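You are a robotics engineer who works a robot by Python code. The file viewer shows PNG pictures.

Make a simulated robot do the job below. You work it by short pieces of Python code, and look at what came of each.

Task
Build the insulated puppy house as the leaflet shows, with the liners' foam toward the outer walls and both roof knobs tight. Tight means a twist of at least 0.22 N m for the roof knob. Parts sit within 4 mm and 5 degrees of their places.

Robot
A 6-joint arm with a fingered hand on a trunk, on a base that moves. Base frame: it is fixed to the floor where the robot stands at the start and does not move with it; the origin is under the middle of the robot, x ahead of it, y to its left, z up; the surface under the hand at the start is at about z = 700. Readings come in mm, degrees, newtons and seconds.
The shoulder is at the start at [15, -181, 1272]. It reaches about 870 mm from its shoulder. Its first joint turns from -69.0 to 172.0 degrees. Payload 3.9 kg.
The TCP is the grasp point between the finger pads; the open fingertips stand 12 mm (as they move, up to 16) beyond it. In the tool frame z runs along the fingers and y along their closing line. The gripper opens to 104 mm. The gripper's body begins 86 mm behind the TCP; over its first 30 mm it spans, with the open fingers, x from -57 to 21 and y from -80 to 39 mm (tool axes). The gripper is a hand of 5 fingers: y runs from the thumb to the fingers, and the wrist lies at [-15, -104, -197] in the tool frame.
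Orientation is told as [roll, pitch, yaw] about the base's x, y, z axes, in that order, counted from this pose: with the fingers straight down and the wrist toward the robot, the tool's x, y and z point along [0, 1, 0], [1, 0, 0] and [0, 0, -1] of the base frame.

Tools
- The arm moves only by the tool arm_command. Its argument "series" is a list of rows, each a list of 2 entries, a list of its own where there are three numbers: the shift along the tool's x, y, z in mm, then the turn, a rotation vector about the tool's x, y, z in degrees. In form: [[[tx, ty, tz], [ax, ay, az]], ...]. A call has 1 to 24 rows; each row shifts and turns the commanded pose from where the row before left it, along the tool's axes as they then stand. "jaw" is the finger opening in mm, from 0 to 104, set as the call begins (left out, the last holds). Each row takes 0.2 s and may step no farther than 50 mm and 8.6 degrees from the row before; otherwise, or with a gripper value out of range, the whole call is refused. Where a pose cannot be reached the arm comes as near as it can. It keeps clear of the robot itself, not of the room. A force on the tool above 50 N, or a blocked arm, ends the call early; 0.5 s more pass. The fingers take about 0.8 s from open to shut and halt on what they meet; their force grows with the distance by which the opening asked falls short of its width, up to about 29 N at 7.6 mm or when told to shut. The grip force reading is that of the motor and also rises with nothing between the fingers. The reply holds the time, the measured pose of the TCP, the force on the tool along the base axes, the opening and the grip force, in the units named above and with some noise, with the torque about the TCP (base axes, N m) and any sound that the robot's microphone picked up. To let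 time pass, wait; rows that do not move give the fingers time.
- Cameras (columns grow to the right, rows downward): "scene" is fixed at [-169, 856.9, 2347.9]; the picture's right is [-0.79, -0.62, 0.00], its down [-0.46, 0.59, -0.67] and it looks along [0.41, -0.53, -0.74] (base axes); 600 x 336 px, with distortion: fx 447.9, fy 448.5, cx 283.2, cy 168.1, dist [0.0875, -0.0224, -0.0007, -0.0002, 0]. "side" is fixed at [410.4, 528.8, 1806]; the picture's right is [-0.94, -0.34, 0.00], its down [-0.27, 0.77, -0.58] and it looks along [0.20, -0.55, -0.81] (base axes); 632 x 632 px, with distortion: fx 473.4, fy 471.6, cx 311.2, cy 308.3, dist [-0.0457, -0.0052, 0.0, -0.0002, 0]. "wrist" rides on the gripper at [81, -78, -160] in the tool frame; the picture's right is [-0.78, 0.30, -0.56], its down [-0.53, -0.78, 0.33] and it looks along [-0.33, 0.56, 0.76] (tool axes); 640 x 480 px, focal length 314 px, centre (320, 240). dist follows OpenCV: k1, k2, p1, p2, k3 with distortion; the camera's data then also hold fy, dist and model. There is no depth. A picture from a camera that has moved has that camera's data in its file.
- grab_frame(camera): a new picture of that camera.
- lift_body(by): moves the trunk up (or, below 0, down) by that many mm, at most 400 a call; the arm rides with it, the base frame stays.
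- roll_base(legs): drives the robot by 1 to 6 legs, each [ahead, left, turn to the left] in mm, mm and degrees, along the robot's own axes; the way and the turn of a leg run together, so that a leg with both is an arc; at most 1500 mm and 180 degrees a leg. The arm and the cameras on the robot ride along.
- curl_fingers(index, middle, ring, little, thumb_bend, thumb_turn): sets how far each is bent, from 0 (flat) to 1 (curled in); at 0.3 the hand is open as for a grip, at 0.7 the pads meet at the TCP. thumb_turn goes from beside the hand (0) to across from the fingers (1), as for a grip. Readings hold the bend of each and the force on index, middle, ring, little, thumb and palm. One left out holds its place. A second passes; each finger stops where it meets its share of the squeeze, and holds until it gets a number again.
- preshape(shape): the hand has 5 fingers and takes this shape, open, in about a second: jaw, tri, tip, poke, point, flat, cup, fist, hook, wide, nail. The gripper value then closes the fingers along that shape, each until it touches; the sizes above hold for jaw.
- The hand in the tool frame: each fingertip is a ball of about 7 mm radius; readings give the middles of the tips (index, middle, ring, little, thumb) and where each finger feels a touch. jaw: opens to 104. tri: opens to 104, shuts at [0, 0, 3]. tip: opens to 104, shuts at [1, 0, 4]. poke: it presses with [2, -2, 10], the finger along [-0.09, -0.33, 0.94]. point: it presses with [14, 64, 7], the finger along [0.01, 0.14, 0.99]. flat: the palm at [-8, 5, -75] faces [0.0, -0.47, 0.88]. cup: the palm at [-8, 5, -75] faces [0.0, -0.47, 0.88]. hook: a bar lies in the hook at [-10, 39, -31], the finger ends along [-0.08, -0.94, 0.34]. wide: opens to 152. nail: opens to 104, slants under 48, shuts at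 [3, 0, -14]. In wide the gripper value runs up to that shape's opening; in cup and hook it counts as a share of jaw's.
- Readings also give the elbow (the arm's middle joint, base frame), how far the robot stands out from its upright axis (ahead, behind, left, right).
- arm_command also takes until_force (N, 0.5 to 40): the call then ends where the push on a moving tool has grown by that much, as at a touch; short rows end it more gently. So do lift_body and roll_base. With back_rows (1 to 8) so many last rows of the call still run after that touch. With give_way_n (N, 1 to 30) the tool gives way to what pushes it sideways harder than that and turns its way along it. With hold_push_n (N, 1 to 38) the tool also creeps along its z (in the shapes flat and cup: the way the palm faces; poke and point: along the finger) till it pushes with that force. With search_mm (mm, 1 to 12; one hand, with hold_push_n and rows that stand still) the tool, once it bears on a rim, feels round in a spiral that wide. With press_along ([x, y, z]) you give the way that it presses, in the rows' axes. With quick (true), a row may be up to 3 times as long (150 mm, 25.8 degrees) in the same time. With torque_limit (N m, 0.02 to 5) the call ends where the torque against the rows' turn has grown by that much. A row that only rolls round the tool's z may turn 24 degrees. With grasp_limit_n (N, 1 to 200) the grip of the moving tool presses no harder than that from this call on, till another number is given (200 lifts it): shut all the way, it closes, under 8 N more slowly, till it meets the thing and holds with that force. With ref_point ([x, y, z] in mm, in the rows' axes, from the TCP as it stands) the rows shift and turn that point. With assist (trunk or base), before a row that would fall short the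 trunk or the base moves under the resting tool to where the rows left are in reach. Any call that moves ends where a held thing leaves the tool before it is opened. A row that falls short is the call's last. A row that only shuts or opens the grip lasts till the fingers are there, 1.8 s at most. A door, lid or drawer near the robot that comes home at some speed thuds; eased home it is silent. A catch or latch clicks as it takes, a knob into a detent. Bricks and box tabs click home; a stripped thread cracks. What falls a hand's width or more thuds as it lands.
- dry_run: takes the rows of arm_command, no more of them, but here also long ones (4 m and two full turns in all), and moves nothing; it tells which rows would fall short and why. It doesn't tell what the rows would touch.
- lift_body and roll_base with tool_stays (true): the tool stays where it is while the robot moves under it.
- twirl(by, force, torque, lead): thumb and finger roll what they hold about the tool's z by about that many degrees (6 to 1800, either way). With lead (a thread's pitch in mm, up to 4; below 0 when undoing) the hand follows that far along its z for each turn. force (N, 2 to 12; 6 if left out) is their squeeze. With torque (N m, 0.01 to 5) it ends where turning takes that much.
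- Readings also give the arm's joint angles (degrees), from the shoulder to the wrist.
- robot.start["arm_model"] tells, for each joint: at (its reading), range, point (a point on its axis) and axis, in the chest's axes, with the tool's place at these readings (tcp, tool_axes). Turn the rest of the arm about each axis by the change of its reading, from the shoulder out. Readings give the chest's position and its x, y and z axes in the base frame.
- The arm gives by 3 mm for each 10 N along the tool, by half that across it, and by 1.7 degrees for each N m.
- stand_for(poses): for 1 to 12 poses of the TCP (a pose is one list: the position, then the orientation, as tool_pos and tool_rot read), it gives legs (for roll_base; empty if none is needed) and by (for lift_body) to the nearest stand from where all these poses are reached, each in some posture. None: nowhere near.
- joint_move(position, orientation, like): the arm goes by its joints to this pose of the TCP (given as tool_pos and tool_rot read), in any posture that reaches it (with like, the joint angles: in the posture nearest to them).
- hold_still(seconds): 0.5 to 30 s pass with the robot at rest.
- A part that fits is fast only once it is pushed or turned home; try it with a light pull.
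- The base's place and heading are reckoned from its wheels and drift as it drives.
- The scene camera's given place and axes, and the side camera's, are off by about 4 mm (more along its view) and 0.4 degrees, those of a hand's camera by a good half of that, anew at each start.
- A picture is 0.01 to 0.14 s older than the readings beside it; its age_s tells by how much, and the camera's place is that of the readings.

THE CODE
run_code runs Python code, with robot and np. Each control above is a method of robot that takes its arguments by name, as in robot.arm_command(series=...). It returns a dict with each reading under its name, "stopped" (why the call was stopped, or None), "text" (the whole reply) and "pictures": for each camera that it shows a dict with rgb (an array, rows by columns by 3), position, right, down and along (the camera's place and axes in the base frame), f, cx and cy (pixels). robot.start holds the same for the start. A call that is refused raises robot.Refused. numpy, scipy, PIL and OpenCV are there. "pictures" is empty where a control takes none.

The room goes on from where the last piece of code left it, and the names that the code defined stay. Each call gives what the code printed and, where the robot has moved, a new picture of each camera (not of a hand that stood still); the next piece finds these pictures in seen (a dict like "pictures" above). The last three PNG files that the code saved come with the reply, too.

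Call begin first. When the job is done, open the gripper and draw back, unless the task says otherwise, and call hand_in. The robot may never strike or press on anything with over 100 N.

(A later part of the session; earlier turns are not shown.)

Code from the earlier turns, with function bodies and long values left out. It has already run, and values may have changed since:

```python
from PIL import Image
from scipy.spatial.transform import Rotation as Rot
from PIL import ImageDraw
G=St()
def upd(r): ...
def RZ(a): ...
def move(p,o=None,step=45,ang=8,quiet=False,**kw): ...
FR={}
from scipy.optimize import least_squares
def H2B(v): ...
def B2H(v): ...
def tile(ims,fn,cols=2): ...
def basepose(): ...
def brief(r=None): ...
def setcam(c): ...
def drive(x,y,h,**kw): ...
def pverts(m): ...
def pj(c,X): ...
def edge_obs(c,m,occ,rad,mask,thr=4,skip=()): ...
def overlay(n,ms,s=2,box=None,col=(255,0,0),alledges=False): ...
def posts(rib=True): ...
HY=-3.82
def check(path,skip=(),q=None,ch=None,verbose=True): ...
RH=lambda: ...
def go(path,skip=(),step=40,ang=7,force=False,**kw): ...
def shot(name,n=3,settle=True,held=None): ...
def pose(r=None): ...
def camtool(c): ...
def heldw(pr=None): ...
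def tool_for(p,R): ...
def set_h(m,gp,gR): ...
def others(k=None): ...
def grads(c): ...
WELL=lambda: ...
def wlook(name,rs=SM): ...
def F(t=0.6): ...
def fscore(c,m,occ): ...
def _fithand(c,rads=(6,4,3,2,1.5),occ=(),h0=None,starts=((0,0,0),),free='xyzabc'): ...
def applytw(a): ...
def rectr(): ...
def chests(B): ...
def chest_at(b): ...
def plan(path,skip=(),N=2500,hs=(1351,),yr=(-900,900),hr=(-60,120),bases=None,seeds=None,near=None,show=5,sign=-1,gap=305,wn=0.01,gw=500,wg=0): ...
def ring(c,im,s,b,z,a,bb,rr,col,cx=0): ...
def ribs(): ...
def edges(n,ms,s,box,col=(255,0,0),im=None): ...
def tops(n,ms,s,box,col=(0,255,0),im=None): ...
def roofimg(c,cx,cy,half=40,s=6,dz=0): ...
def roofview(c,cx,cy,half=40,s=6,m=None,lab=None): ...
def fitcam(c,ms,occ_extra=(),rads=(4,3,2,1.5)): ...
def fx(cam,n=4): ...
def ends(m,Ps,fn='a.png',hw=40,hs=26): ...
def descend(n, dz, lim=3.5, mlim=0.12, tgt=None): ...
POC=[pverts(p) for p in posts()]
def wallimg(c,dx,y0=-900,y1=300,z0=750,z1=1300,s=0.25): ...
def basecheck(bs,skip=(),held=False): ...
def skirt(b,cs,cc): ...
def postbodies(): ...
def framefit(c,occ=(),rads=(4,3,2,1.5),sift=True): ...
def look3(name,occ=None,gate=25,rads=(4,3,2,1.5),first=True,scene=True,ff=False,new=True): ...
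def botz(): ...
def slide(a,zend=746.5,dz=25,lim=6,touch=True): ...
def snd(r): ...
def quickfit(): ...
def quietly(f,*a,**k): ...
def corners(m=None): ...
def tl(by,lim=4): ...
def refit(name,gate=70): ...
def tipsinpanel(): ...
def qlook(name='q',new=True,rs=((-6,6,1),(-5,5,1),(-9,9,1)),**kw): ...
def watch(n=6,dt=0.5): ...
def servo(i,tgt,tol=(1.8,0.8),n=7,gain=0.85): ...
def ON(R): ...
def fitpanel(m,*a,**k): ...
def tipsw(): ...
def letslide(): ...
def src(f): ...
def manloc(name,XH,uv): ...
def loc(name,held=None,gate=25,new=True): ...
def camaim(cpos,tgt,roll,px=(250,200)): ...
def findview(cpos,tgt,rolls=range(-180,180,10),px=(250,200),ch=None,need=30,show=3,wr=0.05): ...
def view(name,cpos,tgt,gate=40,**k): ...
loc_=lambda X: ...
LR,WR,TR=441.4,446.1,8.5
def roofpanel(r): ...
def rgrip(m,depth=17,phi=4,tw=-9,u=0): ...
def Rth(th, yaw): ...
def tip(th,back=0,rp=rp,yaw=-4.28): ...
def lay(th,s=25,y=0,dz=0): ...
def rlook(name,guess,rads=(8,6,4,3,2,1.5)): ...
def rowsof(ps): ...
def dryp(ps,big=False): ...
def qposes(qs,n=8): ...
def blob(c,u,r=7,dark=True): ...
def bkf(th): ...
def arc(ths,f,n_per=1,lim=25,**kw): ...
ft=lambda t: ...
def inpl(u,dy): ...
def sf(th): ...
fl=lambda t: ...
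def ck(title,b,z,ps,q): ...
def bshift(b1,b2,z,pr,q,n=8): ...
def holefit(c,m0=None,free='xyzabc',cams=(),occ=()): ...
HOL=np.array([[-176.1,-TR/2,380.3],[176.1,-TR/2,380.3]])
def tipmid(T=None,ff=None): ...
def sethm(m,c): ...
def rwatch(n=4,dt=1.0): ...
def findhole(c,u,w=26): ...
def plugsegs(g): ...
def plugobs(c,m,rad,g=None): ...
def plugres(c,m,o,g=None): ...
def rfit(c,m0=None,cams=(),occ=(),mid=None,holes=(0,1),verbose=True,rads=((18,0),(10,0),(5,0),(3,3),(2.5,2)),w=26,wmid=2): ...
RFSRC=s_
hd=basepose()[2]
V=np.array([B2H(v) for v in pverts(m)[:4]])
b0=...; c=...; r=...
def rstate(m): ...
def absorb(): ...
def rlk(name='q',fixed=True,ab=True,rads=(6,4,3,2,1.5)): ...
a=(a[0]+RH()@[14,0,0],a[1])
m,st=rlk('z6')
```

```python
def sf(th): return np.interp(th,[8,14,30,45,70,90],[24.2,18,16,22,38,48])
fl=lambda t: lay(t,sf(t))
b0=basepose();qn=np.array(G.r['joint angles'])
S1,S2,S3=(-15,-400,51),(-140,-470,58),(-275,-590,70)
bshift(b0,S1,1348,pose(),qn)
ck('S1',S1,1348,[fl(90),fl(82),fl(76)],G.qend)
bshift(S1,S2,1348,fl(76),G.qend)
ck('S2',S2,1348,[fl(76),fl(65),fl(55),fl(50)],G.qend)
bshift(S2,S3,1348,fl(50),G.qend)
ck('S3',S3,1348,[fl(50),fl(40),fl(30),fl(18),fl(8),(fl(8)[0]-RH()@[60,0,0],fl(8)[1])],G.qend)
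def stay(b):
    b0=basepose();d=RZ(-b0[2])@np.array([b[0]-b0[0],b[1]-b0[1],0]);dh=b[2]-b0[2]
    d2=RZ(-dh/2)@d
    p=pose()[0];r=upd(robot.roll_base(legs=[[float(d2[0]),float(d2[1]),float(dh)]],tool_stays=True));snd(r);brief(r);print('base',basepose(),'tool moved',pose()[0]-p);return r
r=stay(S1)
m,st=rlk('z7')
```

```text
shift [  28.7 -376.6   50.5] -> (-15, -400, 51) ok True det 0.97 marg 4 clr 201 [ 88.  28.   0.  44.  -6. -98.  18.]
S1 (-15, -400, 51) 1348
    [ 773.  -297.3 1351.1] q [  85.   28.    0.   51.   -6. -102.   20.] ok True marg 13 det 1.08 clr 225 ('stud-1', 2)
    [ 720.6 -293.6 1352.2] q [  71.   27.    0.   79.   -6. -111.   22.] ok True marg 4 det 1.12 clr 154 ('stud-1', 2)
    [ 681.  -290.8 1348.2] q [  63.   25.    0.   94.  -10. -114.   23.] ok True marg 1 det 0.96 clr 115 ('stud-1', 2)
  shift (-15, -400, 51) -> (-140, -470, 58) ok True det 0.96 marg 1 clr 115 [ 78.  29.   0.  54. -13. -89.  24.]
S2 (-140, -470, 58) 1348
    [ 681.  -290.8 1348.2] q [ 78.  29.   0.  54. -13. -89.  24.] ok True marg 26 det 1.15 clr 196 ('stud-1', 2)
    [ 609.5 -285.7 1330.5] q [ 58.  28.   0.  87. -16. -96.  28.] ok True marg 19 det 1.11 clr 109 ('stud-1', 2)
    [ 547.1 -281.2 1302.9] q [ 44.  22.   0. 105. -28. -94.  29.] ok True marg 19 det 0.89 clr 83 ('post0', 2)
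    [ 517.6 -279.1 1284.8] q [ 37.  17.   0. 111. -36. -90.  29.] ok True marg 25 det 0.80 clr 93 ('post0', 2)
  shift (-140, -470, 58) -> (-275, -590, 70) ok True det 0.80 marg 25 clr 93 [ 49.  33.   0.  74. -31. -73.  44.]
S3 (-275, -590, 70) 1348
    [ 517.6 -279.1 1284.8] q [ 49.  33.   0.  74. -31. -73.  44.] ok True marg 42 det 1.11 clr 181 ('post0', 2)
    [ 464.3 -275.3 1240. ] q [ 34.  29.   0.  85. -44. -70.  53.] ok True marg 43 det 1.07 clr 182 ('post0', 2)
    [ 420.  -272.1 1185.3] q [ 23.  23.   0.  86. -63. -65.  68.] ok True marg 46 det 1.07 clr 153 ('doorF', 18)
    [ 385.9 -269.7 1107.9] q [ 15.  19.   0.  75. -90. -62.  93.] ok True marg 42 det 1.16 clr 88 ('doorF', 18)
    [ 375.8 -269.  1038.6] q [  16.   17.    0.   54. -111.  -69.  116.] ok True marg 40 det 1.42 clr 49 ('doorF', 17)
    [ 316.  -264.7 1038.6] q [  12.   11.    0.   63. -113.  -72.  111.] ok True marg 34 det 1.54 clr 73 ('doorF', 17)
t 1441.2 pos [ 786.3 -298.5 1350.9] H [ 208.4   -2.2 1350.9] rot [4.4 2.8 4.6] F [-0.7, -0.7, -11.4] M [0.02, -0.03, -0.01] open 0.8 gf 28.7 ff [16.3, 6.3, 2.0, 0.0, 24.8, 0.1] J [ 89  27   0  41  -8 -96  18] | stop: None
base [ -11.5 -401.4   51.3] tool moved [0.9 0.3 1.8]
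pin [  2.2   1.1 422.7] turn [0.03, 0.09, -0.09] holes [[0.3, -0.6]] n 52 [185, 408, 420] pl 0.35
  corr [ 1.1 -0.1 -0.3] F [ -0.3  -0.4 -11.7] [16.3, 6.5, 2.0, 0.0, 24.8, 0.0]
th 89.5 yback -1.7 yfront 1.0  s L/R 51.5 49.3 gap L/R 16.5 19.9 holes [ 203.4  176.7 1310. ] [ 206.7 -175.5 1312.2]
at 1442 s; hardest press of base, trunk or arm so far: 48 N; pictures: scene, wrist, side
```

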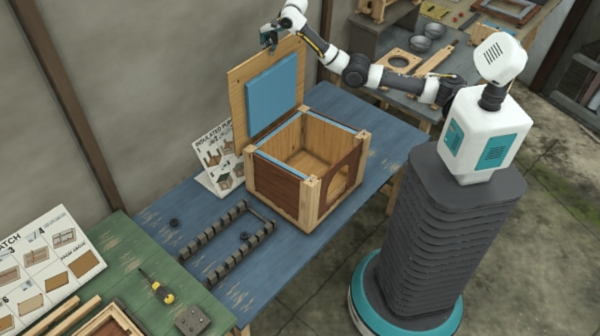

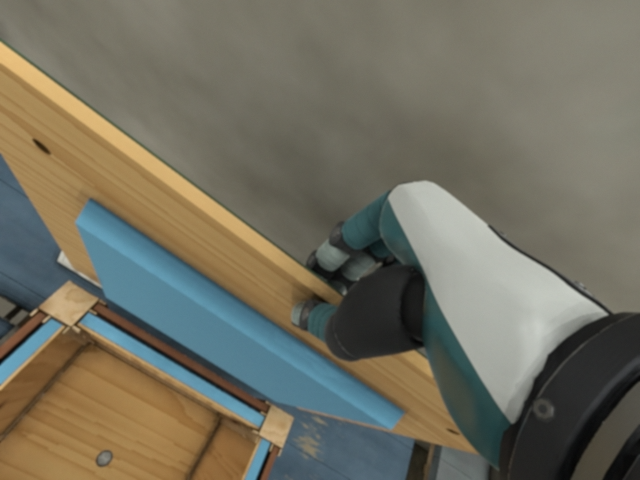

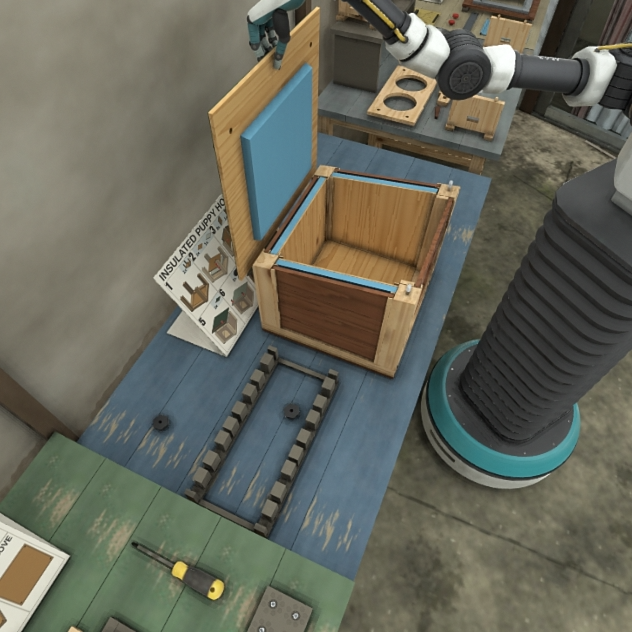

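```python
move(*fl(90),step=4,ang=.5,quiet=True)
arc(np.arange(89,81.9,-1),fl)
m,st=rlk('z8')
r=stay((-90,-445,55))
m,st=rlk('z9')
if check([fl(76),fl(68)]):
    arc(np.arange(80,67.9,-1.5),fl)
    m,st=rlk('z10')
tile([overlay(G.c3[0],[m]+posts(False),1.4),overlay(G.c3[1],[m],1.1)],'a.png',2)
```

```text
p [ 723.  -293.8 1353.6] F [  0.5  -0.2 -11.5] M [-0.01, -0.02, 0.03] [15.9, 6.3, 2.3, 0.1, 25.4, 0.1] 0.8 [  72.   27.    0.   78.   -6. -111.   22.]
pin [  0.8   1.6 421.6] turn [0.1, 0.16, 0.06] holes [[0.5, -0.2]] n 65 [174, 407, 405] pl 0.27
  corr [-0.1 -1.4 -1.1] F [  0.7   0.2 -11.6] [15.9, 6.3, 2.3, 0.0, 25.5, 0.0]
th 82.2 yback -5.0 yfront -2.5  s L/R 45.0 43.0 gap L/R 0.8 0.9 holes [ 144.4  173.3 1313.4] [ 144.2 -178.9 1315.3]
t 1450.3 pos [ 724.4 -293.5 1351.9] H [ 146.3   -1.5 1351.9] rot [ 3.5 -5.1  2. ] F [0.4, 0.3, -11.6] M [-0.01, -0.03, 0.0] open 0.9 gf 29.3 ff [15.9, 6.3, 2.3, 0.0, 25.5, 0.0] J [ 86  28   0  45 -12 -90  21] | stop: None
base [ -94.  -436.9   54.8] tool moved [ 1.5  1.8 -0.9]
pin [  1.6   1.1 422.6] turn [-0.05, -0.03, 0.03] holes [[0.4, -0.4]] n 66 [170, 382, 403] pl 0.28
  corr [ 0.2 -1.7 -1. ] F [  0.5  -0.  -11.6] [15.9, 6.5, 2.2, 0.1, 25.5, 0.1]
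th 82.7 yback -3.8 yfront -0.4  s L/R 47.5 44.8 gap L/R 0.6 0.5 holes [ 147.6  175.2 1311.3] [ 147.1 -177.  1314. ]
    [ 680.5 -290.4 1349.3] q [  70.   28.    0.   74.  -11. -100.   24.] ok True marg 15 det 1.21 clr 146 ('stud-1', 2)
    [ 628.2 -286.7 1337.5] q [  59.   25.    0.   94.  -16. -103.   26.] ok True marg 12 det 1.03 clr 92 ('stud-1', 2)
p [ 626.1 -290.2 1336.7] F [  1.3   0.3 -10.1] M [-0.01, -0.03, 0.01] [15.6, 5.8, 3.2, 0.1, 26.8, 0.0] 0.8 [  59.   26.    0.   93.  -14. -104.   25.]
pin [  1.4   2.  422.3] turn [0.07, 0.01, 0.03] holes [[0.1, -0.1]] n 64 [173, 381, 406] pl 0.26
  corr [3.3 0.2 1.1] F [  1.7  -0.1 -10.3] [15.6, 5.8, 3.2, 0.0, 26.8, 0.1]
th 68.1 yback -3.2 yfront -3.4  s L/R 35.8 35.9 gap L/R 0.5 0.4 holes [  60.1  172.7 1300.5] [  60.2 -179.5 1300.4]
at 1455 s; hardest press of base, trunk or arm so far: 48 N; pictures: scene, wrist, side, a.png
```

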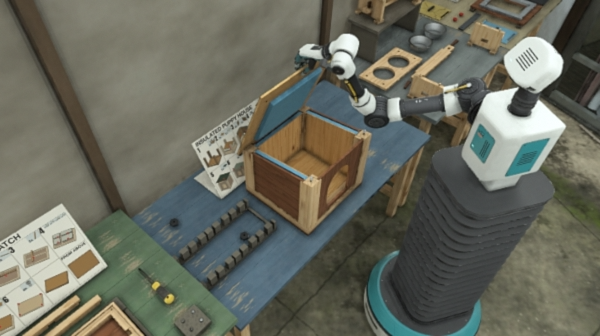

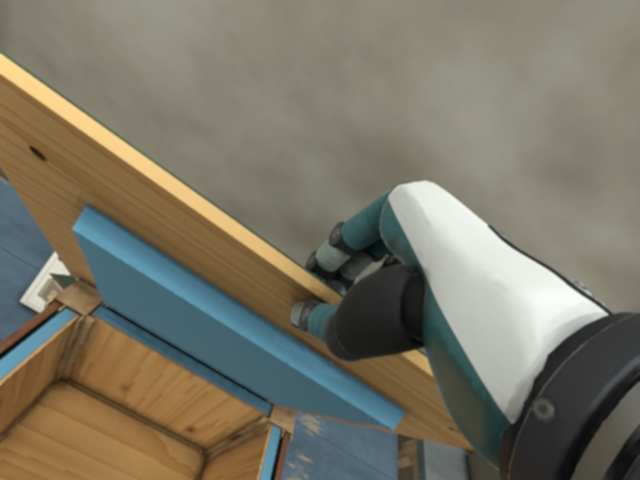

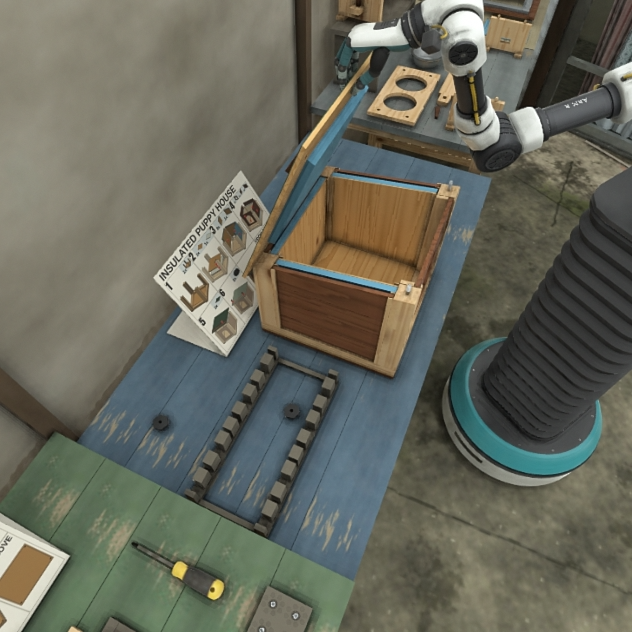

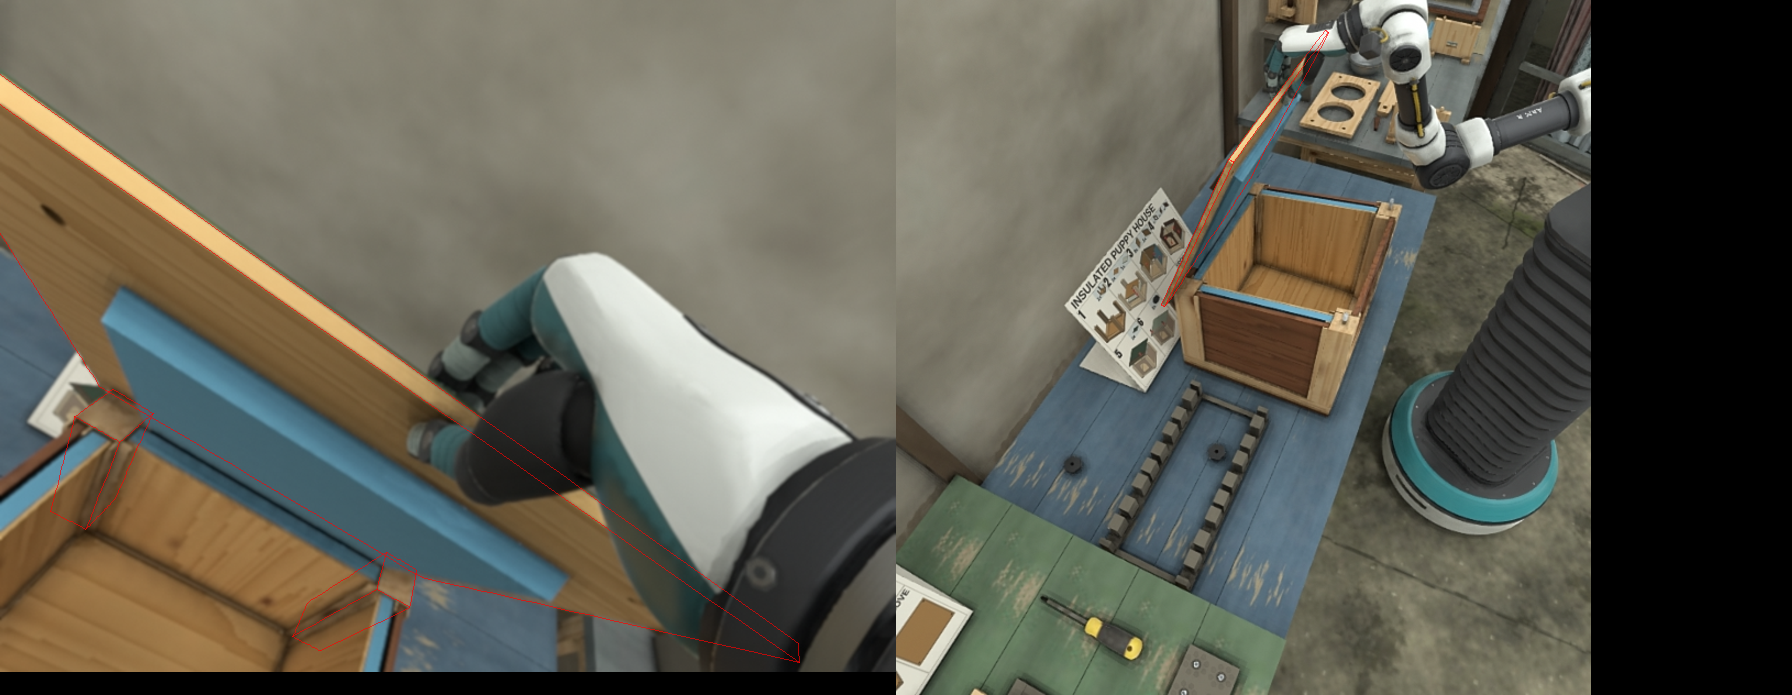

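```python
r=stay((-190,-520,63))
m,st=rlk('z11')
fl=lambda t: lay(t,sf(t),y=0.8)
assert check([fl(60),fl(50)])
move(*fl(67),step=3,ang=.5,quiet=True)
arc(np.arange(66,49.9,-1.6),fl)
m,st=rlk('z12')
r=stay((-275,-590,70))
m,st=rlk('z13')
tile([overlay(G.c3[0],[m]+posts(False),1.4),overlay(G.c3[1],[m],1.1)],'a.png',2)
```

```text
t 1458.5 pos [ 630.5 -290.7 1340.2] H [  52.5   -5.4 1340.2] rot [  3.2 -19.5   2.4] F [2.5, 0.1, -9.4] M [0.03, -0.03, 0.07] open 0.8 gf 28.8 ff [15.0, 5.9, 4.4, 0.0, 27.5, 0.1] J [ 71  31   0  60 -17 -83  29] | stop: None
base [-190.7 -524.7   63.1] tool moved [ 1.  -0.6  1.4]
pin [  1.    1.7 421. ] turn [0.05, 0.07, -0.03] holes [[0.2, -0.5]] n 65 [173, 372, 409] pl 0.18
  corr [ 2.8 -0.1 -1.6] F [  1.7   0.1 -11. ] [15.1, 5.9, 4.2, 0.0, 27.5, 0.1]
th 68.2 yback -3.6 yfront -3.7  s L/R 38.1 38.2 gap L/R 1.0 3.2 holes [  62.4  172.2 1298.1] [  65.3 -179.6 1298.6]
    [ 578.4 -281.7 1317.9] q [ 55.  28.   0.  83. -22. -88.  33.] ok True marg 27 det 1.15 clr 126 ('post0', 2)
    [ 518.2 -277.4 1284.7] q [ 41.  23.   0.  99. -34. -85.  37.] ok True marg 28 det 0.98 clr 111 ('post0', 2)
p [ 517.6 -279.7 1283.8] F [ 3.4 -0.2 -9.7] M [-0.01, -0.04, 0.03] [15.2, 5.2, 4.5, 0.1, 29.0, 0.0] 0.8 [ 41.  24.   0.  98. -33. -84.  37.]
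pin [ -5.8   0.4 401.1] turn [-0.37, 0.09, -0.25] holes [[0.2, -0.6]] n 58 [149, 396, 421] pl 0.29
  corr [-1.1  2.5  1.1] F [ 2.9 -0.3 -9.8] [15.0, 5.4, 4.5, 0.1, 28.8, 0.1]
th 49.3 yback -1.9 yfront 0.2  s L/R 13.5 11.9 gap L/R 3.5 1.2 holes [ -46.4  174.3 1253.4] [ -41.4 -174.4 1253.4]
t 1467.8 pos [ 513.6 -278.  1287.6] H [ -65.    -1.1 1287.6] rot [  0.3 -37.9   3.8] F [1.5, 1.1, -8.4] M [-0.07, -0.03, 0.12] open 0.9 gf 29.5 ff [13.3, 5.9, 5.6, 0.0, 28.8, 0.0] J [ 50  32   0  73 -31 -72  45] | stop: None
base [-276.5 -595.7   69.8] tool moved [-2.9 -1.2  1.1]
pin [-48.5  -1.  239.4] turn [6.24, 12.81, 0.18] holes [] n 57 [80, 201, 324] pl 0.90
  corr [-0.6  0.4  2.2] F [ 2.1  0.5 -8.3] [13.6, 5.8, 5.2, 0.1, 28.7, 0.0]
th 41.2 yback 39.4 yfront -31.1  s L/R -96.2 -40.0 gap L/R 35.9 7.8 holes [-121.4  134.3 1297.3] [ -37.5 -177.3 1241.6]
at 1469 s; hardest press of base, trunk or arm so far: 48 N; pictures: scene, wrist, side, a.png
```

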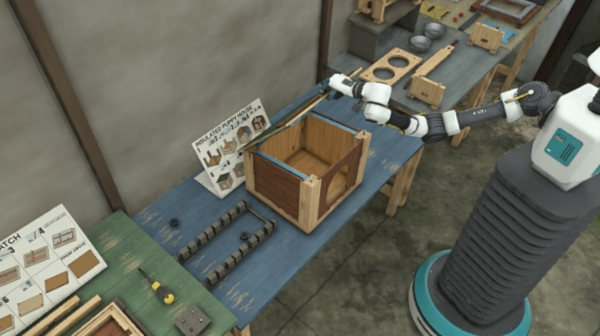

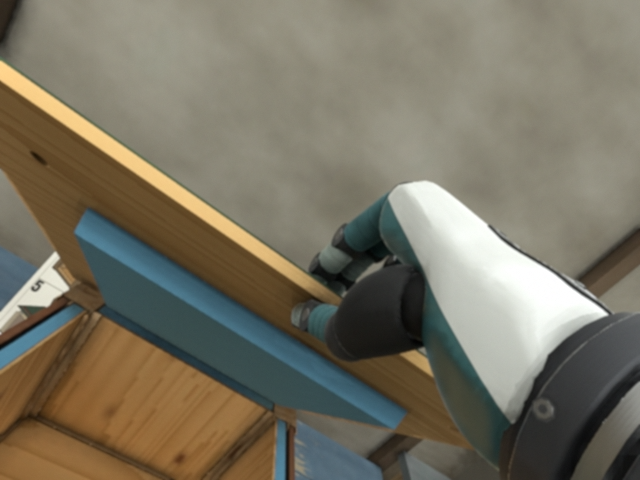

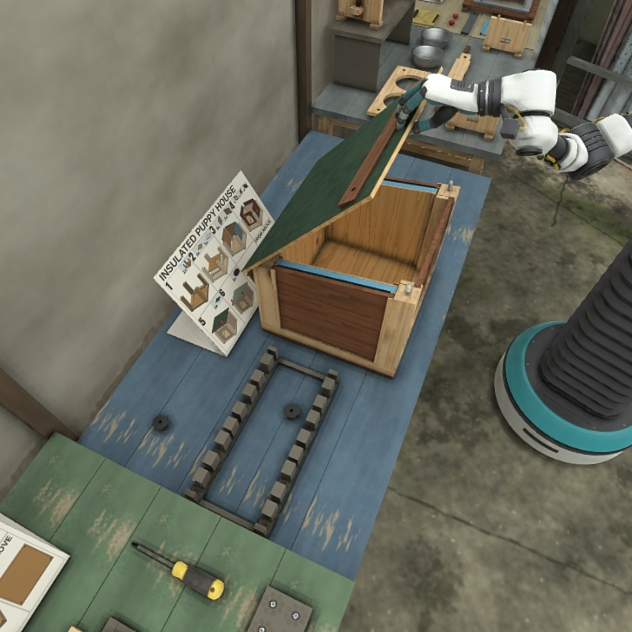

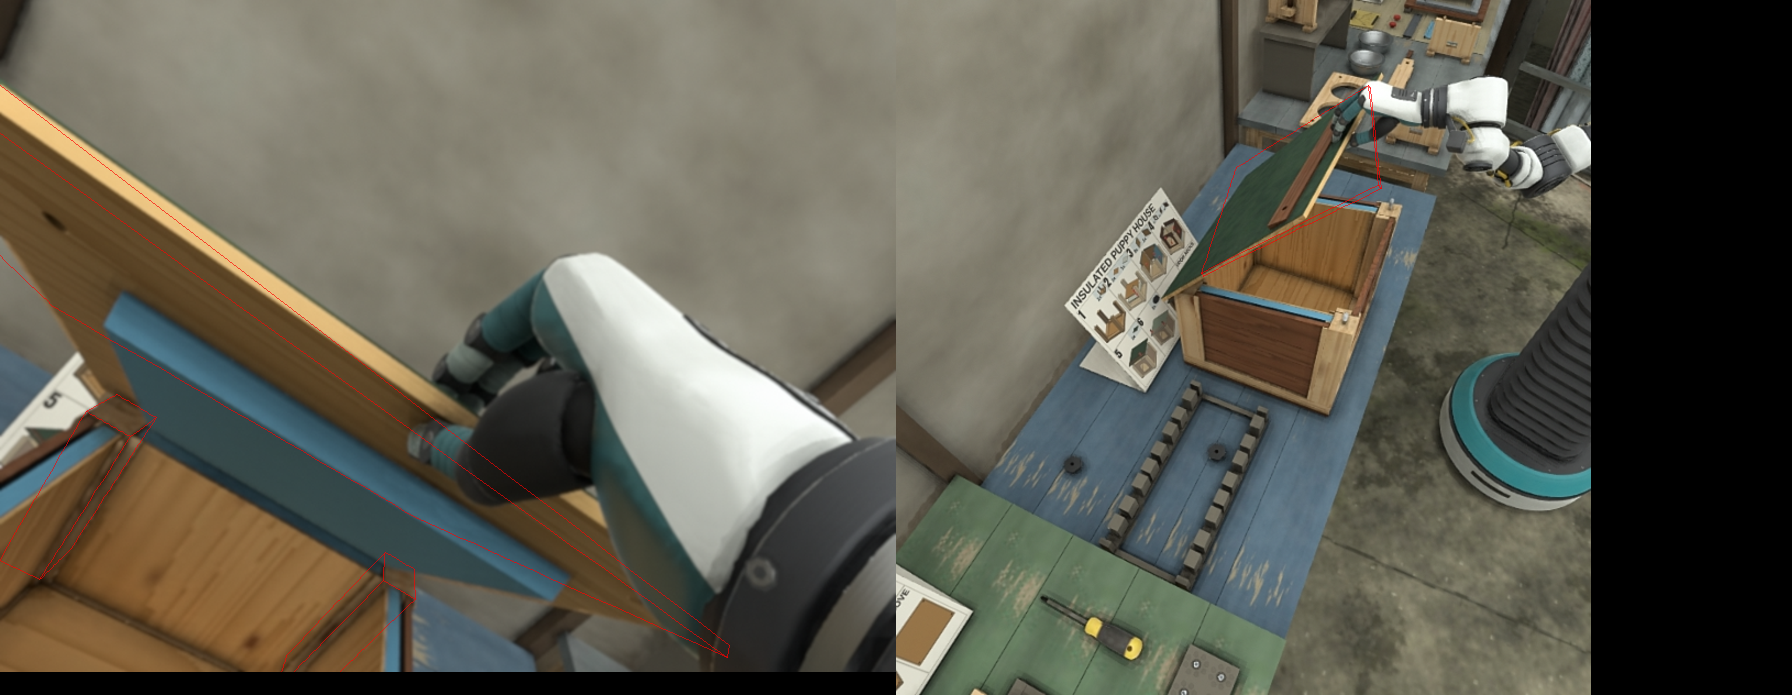

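```python
s_=RFSRC.replace("out.append(.03*x)","out.append(np.array([0,0,0,.3,.3,.3])*x);out.append(WP*((m['R'].T@(p-m['p']))-G.pin0)*[1,0,1])").replace("loss='soft_l1'","loss='soft_l1',x_scale=1.0")
WP=1.2
exec(s_);RFSRC2=s_
G.pin0=np.array([1.2,1.6,422.0])
G.h=hsave_=None
Rh=Rth(68,HY);# rebuild from the fit of z11
c=FR['z10'];p,R=camtool(c)
m0={'p':H2B([189.5,-3.2,977.7])-Rth(68.1,HY)[:,2]*35.8+Rth(68.1,HY)[:,1]*TR/2,'R':Rth(68.1,HY),'d':np.array([WR,TR,LR,LR])};sethm(m0,c)
for k in ('z10','z12','z13'):
    m=rfit(FR[k]);sethm(m,FR[k]);rstate(m)
print(np.bincount(G.po[:,0].astype(int)))
tile([overlay('z13',[m]+posts(False),1.4),overlay(G.c3[1],[m],1.1)],'a.png',2)
```

```text
pin [  1.5   1.8 422.8] turn [-0.04, 0.05, -0.03] holes [[0.4, -0.2]] n 65 [182] pl 0.20
th 68.1 yback -3.0 yfront -3.3  s L/R 36.1 36.4 gap L/R 0.3 0.2 holes [  60.4  172.8 1300.4] [  60.3 -179.4 1300.1]
pin [  0.5   2.5 423.6] turn [0.52, -0.23, 0.38] holes [[0.8, -0.2]] n 57 [179] pl 0.31
th 49.1 yback -0.5 yfront 0.8  s L/R 25.8 24.8 gap L/R 3.5 6.3 holes [ -42.   176.7 1250.7] [ -40.5 -175.5 1253.3]
pin [  0.3   2.4 424. ] turn [0.06, 0.14, 0.01] holes [[0.7, -0.2]] n 55 [179] pl 0.32
th 49.1 yback -2.1 yfront -0.5  s L/R 24.6 23.3 gap L/R 3.2 3.8 holes [ -43.   175.4 1251.4] [ -43.3 -176.8 1252.8]
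[29  6 15  5]
at 1469 s; hardest press of base, trunk or arm so far: 48 N; pictures: a.png
```

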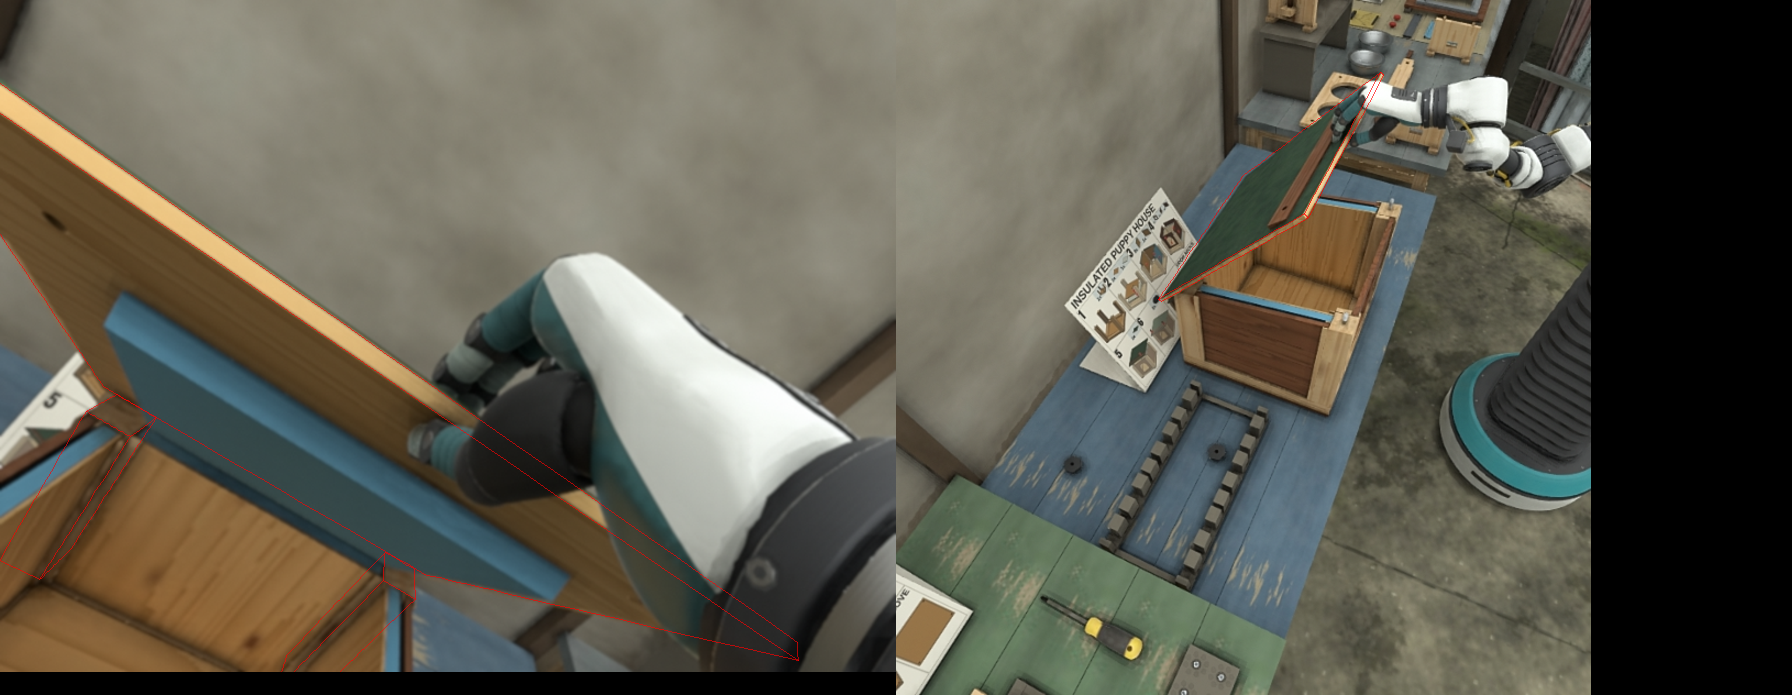

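```python
def fixfit(m,cams=None,free='xyzabc'):
    mm_=fitpanel(m,cams or G.c3[1:],occ=POC,free=free,rads=(3,2,1.5),verbose=False);print('  fixed only:',end=' ');rstate(mm_);return mm_
m,st=rlk('z14');mf=fixfit(m)
fl=lambda t: lay(t,sf(t),y=0.5)
assert check([fl(40),fl(25)])
move(*fl(48),step=3,ang=.5,quiet=True)
arc(np.arange(46.5,24.9,-1.35),fl)
m,st=rlk('z15');mf=fixfit(m)
tile([overlay(G.c3[0],[m]+posts(False),1.4),overlay(G.c3[1],[m],1.1)],'a.png',2)
```

```text
pin [  0.9   2.3 423.9] turn [-0.38, -0.37, -0.03] holes [[0.3, 0.2]] n 55 [162, 409, 426] pl 0.34
  corr [-0.1 -1.   1.6] F [ 2.5  0.6 -9.3] [13.7, 5.8, 5.3, 0.0, 28.6, 0.0]
th 49.4 yback -4.0 yfront -0.7  s L/R 25.5 22.9 gap L/R 0.9 1.1 holes [ -42.7  175.  1250.5] [ -44.2 -177.2 1252.6]
  fixed only: th 49.6 yback -9.6 yfront -3.9  s L/R 30.5 25.9 gap L/R -2.0 -1.9 holes [ -41.   171.5 1245.5] [ -43.9 -180.7 1249. ]
    [ 463.1 -273.7 1242.3] q [ 35.  28.   0.  84. -45. -70.  55.] ok True marg 44 det 1.07 clr 183 ('post0', 2)
    [ 402.1 -269.4 1155.7] q [ 19.  21.   0.  82. -74. -62.  79.] ok True marg 44 det 1.07 clr 125 ('doorF', 18)
p [ 405.3 -270.8 1163.6] F [ 1.   0.7 -6.6] M [-0.06, -0.03, 0.07] [13.9, 5.2, 4.7, 0.0, 29.1, 0.0] 1.2 [ 20.  22.   0.  83. -71. -61.  77.]
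pin [  1.4   2.  426.9] turn [0.01, -0.1, -0.08] holes [[0.3, -0.5]] n 40 [177, 446, 448] pl 0.74
  corr [-8.3 -1.2  0.4] F [ 0.9  0.7 -6.4] [14.0, 5.2, 4.9, 0.1, 29.2, 0.0]
th 25.6 yback -2.4 yfront -2.2  s L/R 12.5 12.3 gap L/R -0.5 0.4 holes [-145.4  173.8 1137.8] [-145.2 -178.4 1138.7]
  fixed only: th 25.8 yback -2.0 yfront 4.9  s L/R 15.1 9.6 gap L/R 2.1 0.9 holes [-141.4  180.1 1140. ] [-146.9 -172.1 1141.3]
at 1476 s; hardest press of base, trunk or arm so far: 48 N; pictures: scene, wrist, side, a.png
```

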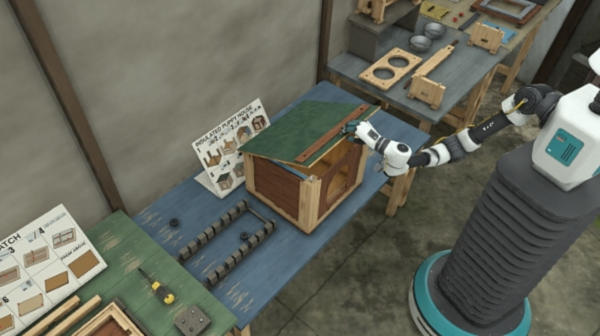

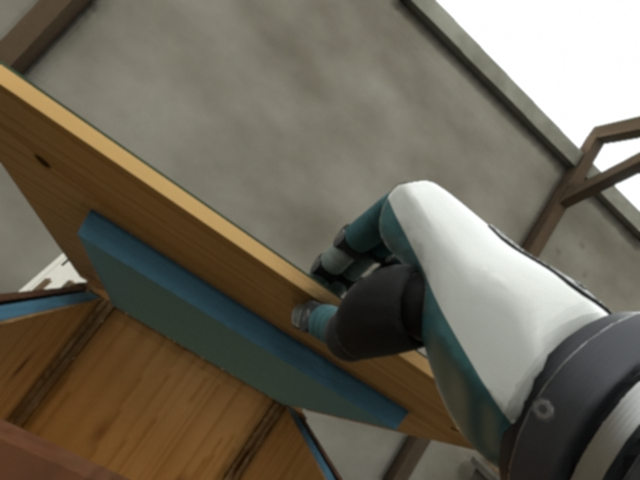

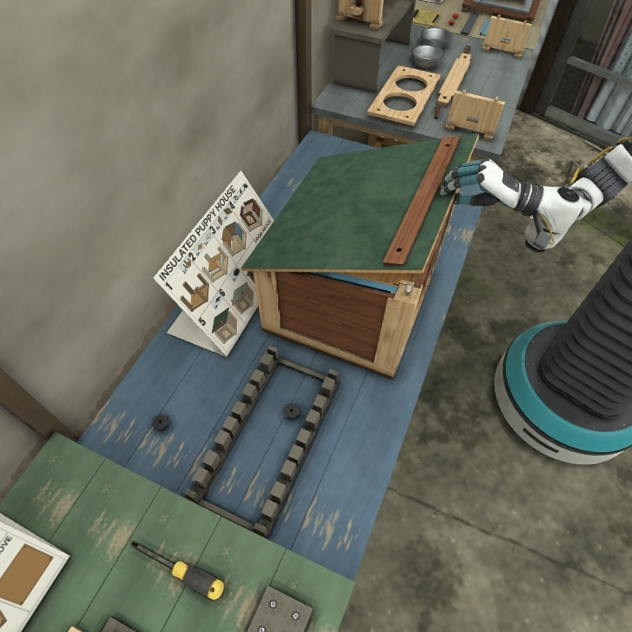

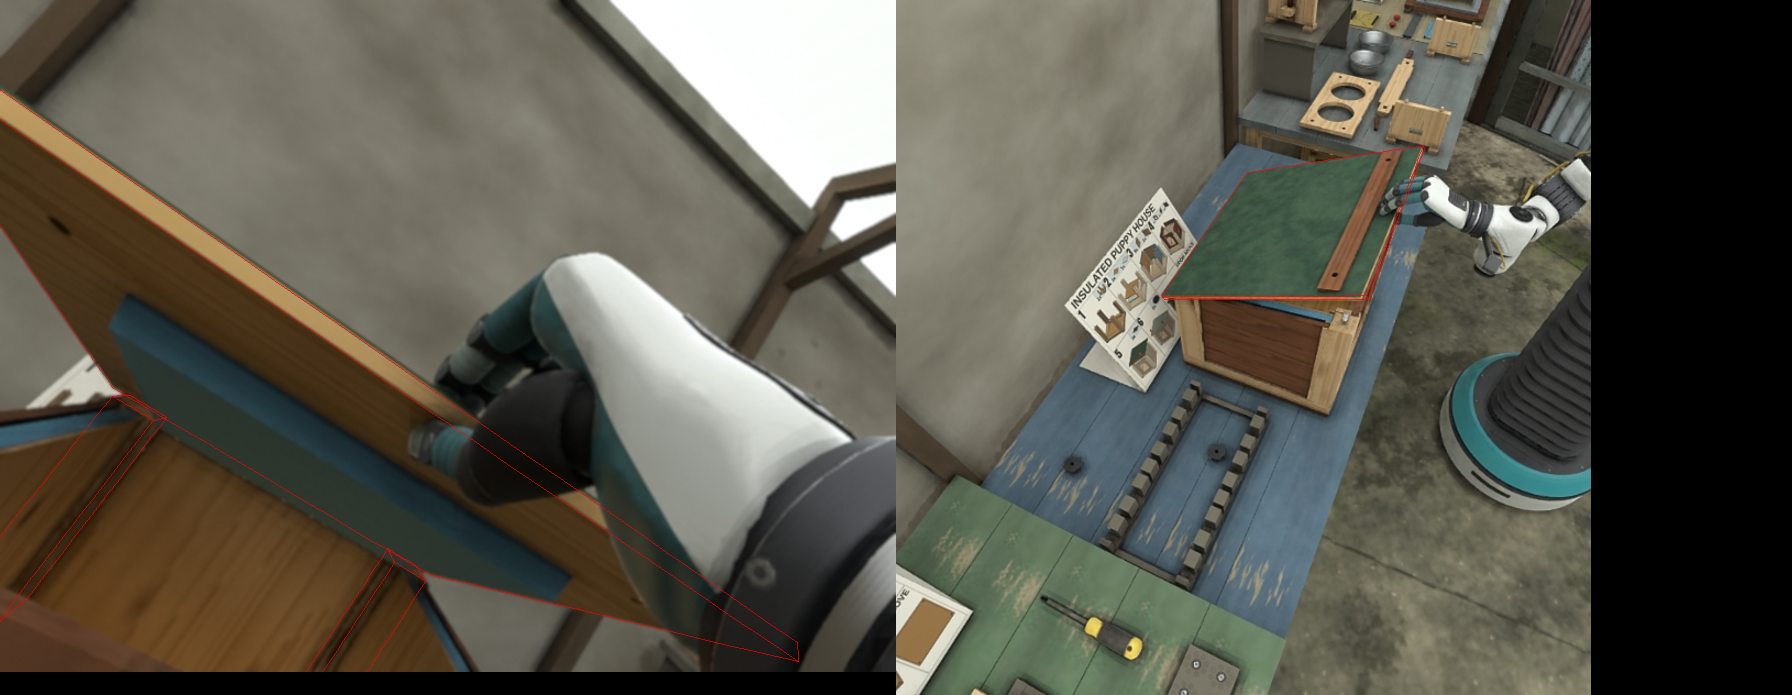

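```python
def roofat(th,s,y,psi):
    R=Rth(th,HY);piv=H2B([189.5,y,977.7]);Rp_=Rot.from_rotvec(R[:,1]*np.radians(psi)).as_matrix()@R
    return {'p':piv-Rp_[:,2]*s+R[:,1]*TR/2,'R':Rp_,'d':np.array([WR,TR,LR,LR])}
HTOP=np.array([[-176.1,-TR/2+17.0,386.1],[176.1,-TR/2+17.0,386.1]])
def cfit(x0,cams,useholes=True,verbose=True,wsc=.6):
    x=np.array(x0,float)
    for rad in (4,3,2,1.5):
        m=roofat(*x);ob=[(cc,edge_obs(cc,m,(),rad,cc.get('mask')),w) for cc,w in zip(cams,(1,wsc))]
        hu=[(i,blob(cams[0],pj(cams[0],(m['p']+m['R']@HTOP[i])[None])[0],4)) for i in (0,1)] if useholes else []
        def f(x):
            m=roofat(*x);V=pverts(m);out=[]
            for cc,o,w in ob:
                a=V[o[:,0].astype(int)];b=V[o[:,1].astype(int)];P=a+o[:,2:3]*(b-a);out.append(w*((pj(cc,P)-o[:,3:5])*o[:,5:7]).sum(1)*o[:,7])
            for i,u in hu: out.append(useholes*(pj(cams[0],(m['p']+m['R']@HTOP[i])[None])[0]-u))
            return np.concatenate(out)
        s=least_squares(f,x,loss='cauchy',f_scale=.5);x=s.x
    m=roofat(*x);hs=[B2H(m['p']+m['R']@h) for h in HOL]
    if verbose: print('cfit th %.2f s %.1f y %.1f psi %.2f'%tuple(x),'holes',hs[0],hs[1],'hres',[(pj(cams[0],(m['p']+m['R']@HTOP[i])[None])[0]-u).round(2).tolist() for i,u in hu])
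    return x,m
xr,m=cfit([25.6,12.5,-2,0],G.c3[1:],useholes=3)
sd_=G.c3[1];print('stud L side',pj(sd_,H2B([-166.2,176.2,1055.9])[None]),blob(sd_,pj(sd_,H2B([-166.2,176.2,1055.9])[None])[0],3,False))
def seth_now(m): p,R=pose();G.h={'p':R.T@(m['p']-p),'R':R.T@m['R'],'d':m['d'].copy()};print('  pin now',G.h['R'].T@(-G.h['p']))
seth_now(m)
def rmove(x,**kw): mm_=roofat(*x);return tool_for(mm_['p'],mm_['R'])
arc(np.linspace(0,1,10)[1:],lambda t: rmove(xr+(np.array([16,14,0,0])-xr)*t))
G.c3=[shot('z16',held=heldw()),fx('side',4),fx('scene',4)];setcam(G.c3[0])
xr,m=cfit([16,14,-1,0],G.c3[1:],useholes=3);seth_now(m)
tile([overlay(G.c3[0],[m]+posts(False),1.4),overlay(G.c3[1],[m],2.5,box=(230,120,500,330))],'a.png',2)
```

```text
cfit th 25.70 s 14.5 y -4.0 psi -0.76 holes [-141.   177.  1136.8] [-145.2 -175.1 1138.8] hres [[3.39, -0.92], [2.08, -0.95]]
stud L side [[409.1 285.3]] [408.6 288.6]
  pin now [  5.2   1.4 429. ]
p [ 372.1 -273.7 1096.9] F [ 1.2  0.5 -6.1] M [-0.01, -0.05, 0.0] [14.5, 5.2, 3.6, 0.1, 29.0, 0.0] 0.3 [ 14.  20.   0.  73. -93. -61.  99.]
cfit th 16.15 s 16.7 y -4.5 psi -0.72 holes [-160.8  176.2 1079.1] [-165.1 -176.  1080.4] hres [[2.48, -0.38], [2.06, -0.66]]
  pin now [  7.3  -0.  430.1]
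at 1480 s; hardest press of base, trunk or arm so far: 48 N; pictures: scene, wrist, side, a.png
```

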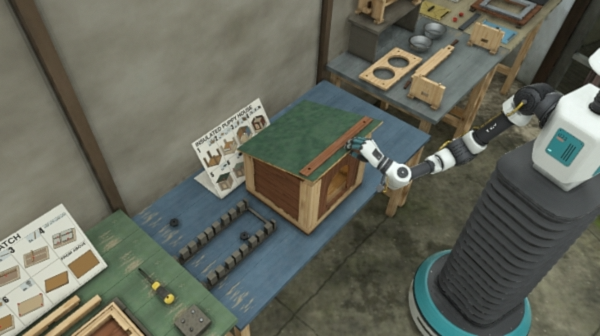

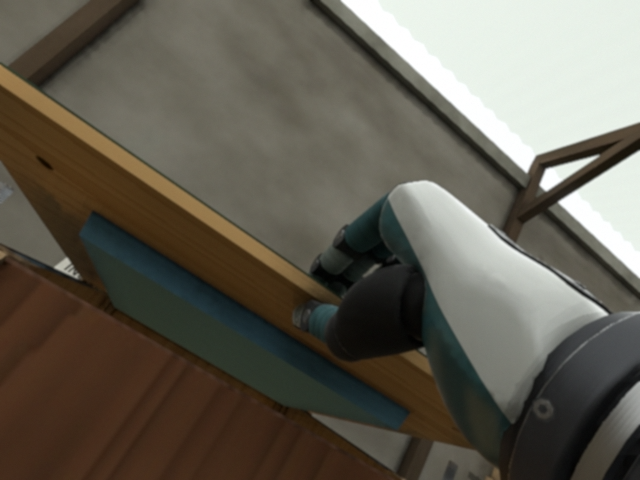

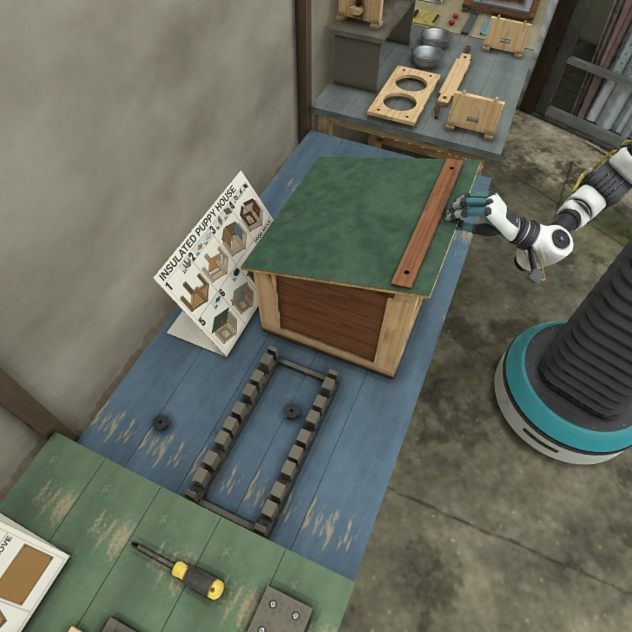

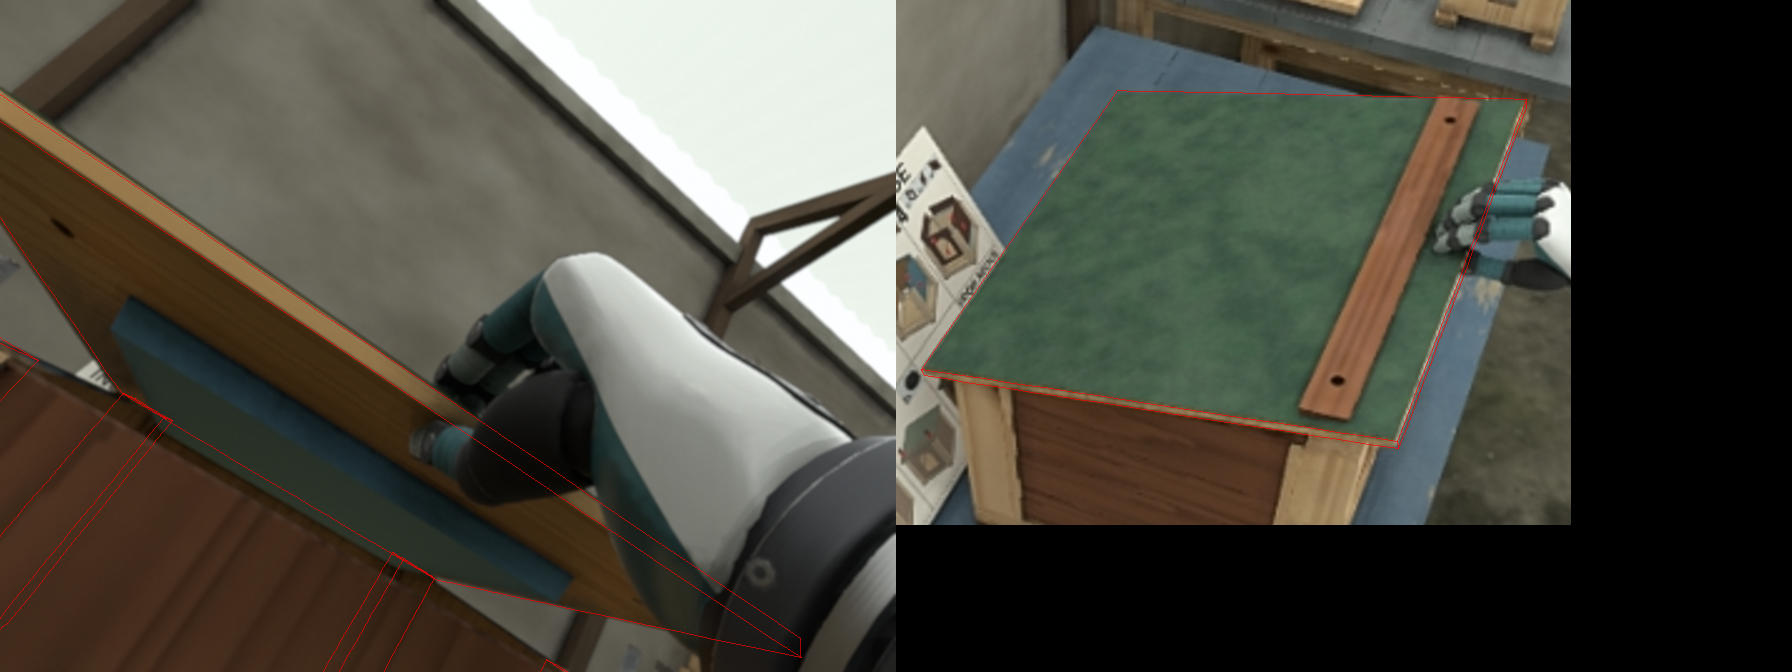

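```python
HTOP[:,2]=382.3;HOL[:,2]=380.0
xr,m=cfit(xr,G.c3[1:],useholes=3)
xr2,_=cfit(xr,G.c3[1:],useholes=0)
xr3,_=cfit(xr,G.c3[1:],useholes=3,wsc=0.01)
def mark(im,c,P,s,box,col):
    d=ImageDraw.Draw(im);u=(pj(c,np.atleast_2d(P))-box[:2]+.5)*s
    for x,y in u: d.line([(x-6,y),(x+6,y)],fill=col);d.line([(x,y-6),(x,y+6)],fill=col)
    return im
def zoom(c,P,hf=14,size=400,marks=()):
    u=pj(c,np.array(P)[None])[0].astype(int);box=np.array((u[0]-hf,u[1]-hf,u[0]+hf,u[1]+hf));s=size/(2*hf)
    im=Image.fromarray(c['rgb']).crop(tuple(box)).resize((size,size),Image.BICUBIC)
    for Q,col in marks: mark(im,c,Q,s,box,col)
    return im
STUD=[np.array([-166.3,176.2,1055.8]),np.array([-166.6,-176.0,1055.8])]
old=FR['z4']  # wrist only; the old side view is taken from the first calibration
ims=[]
for cc in (sd_,):
    pass
for i in(0,1): ims.append(zoom(G.c3[1],m['p']+m['R']@HTOP[i],marks=[(m['p']+m['R']@HTOP[i],(0,255,0))]))
for i in(0,1): ims.append(zoom(G.c3[2],m['p']+m['R']@HTOP[i],marks=[(m['p']+m['R']@HTOP[i],(0,255,0))]))
ims.append(zoom(sd_,H2B(STUD[0]),marks=[(H2B(STUD[0]),(255,0,0)),(H2B(STUD[0]-[0,0,28.3]),(255,0,0))]))
c0=dict(sd_);c0['rgb']=robot.start['pictures']['side']['rgb']
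for i in(0,1): ims.append(zoom(c0,H2B(STUD[i]),marks=[(H2B(STUD[i]),(255,0,0)),(H2B(STUD[i]-[0,0,28.3]),(255,0,0))]))
tile(ims,'a.png',4)
```

```text
cfit th 16.30 s 17.9 y -4.5 psi -0.86 holes [-155.4  177.  1078.6] [-160.5 -175.1 1080.1] hres [[-0.42, -0.77], [-0.01, -0.86]]
cfit th 16.32 s 18.0 y -4.5 psi -0.87 holes [-155.3  177.1 1078.7] [-160.4 -175.1 1080.2] hres []
cfit th 16.47 s 17.8 y -4.2 psi -0.90 holes [-155.1  177.6 1079.6] [-160.4 -174.5 1081.1] hres [[-0.62, -0.93], [-0.02, -1.1]]
at 1480 s; hardest press of base, trunk or arm so far: 48 N; pictures: a.png
```

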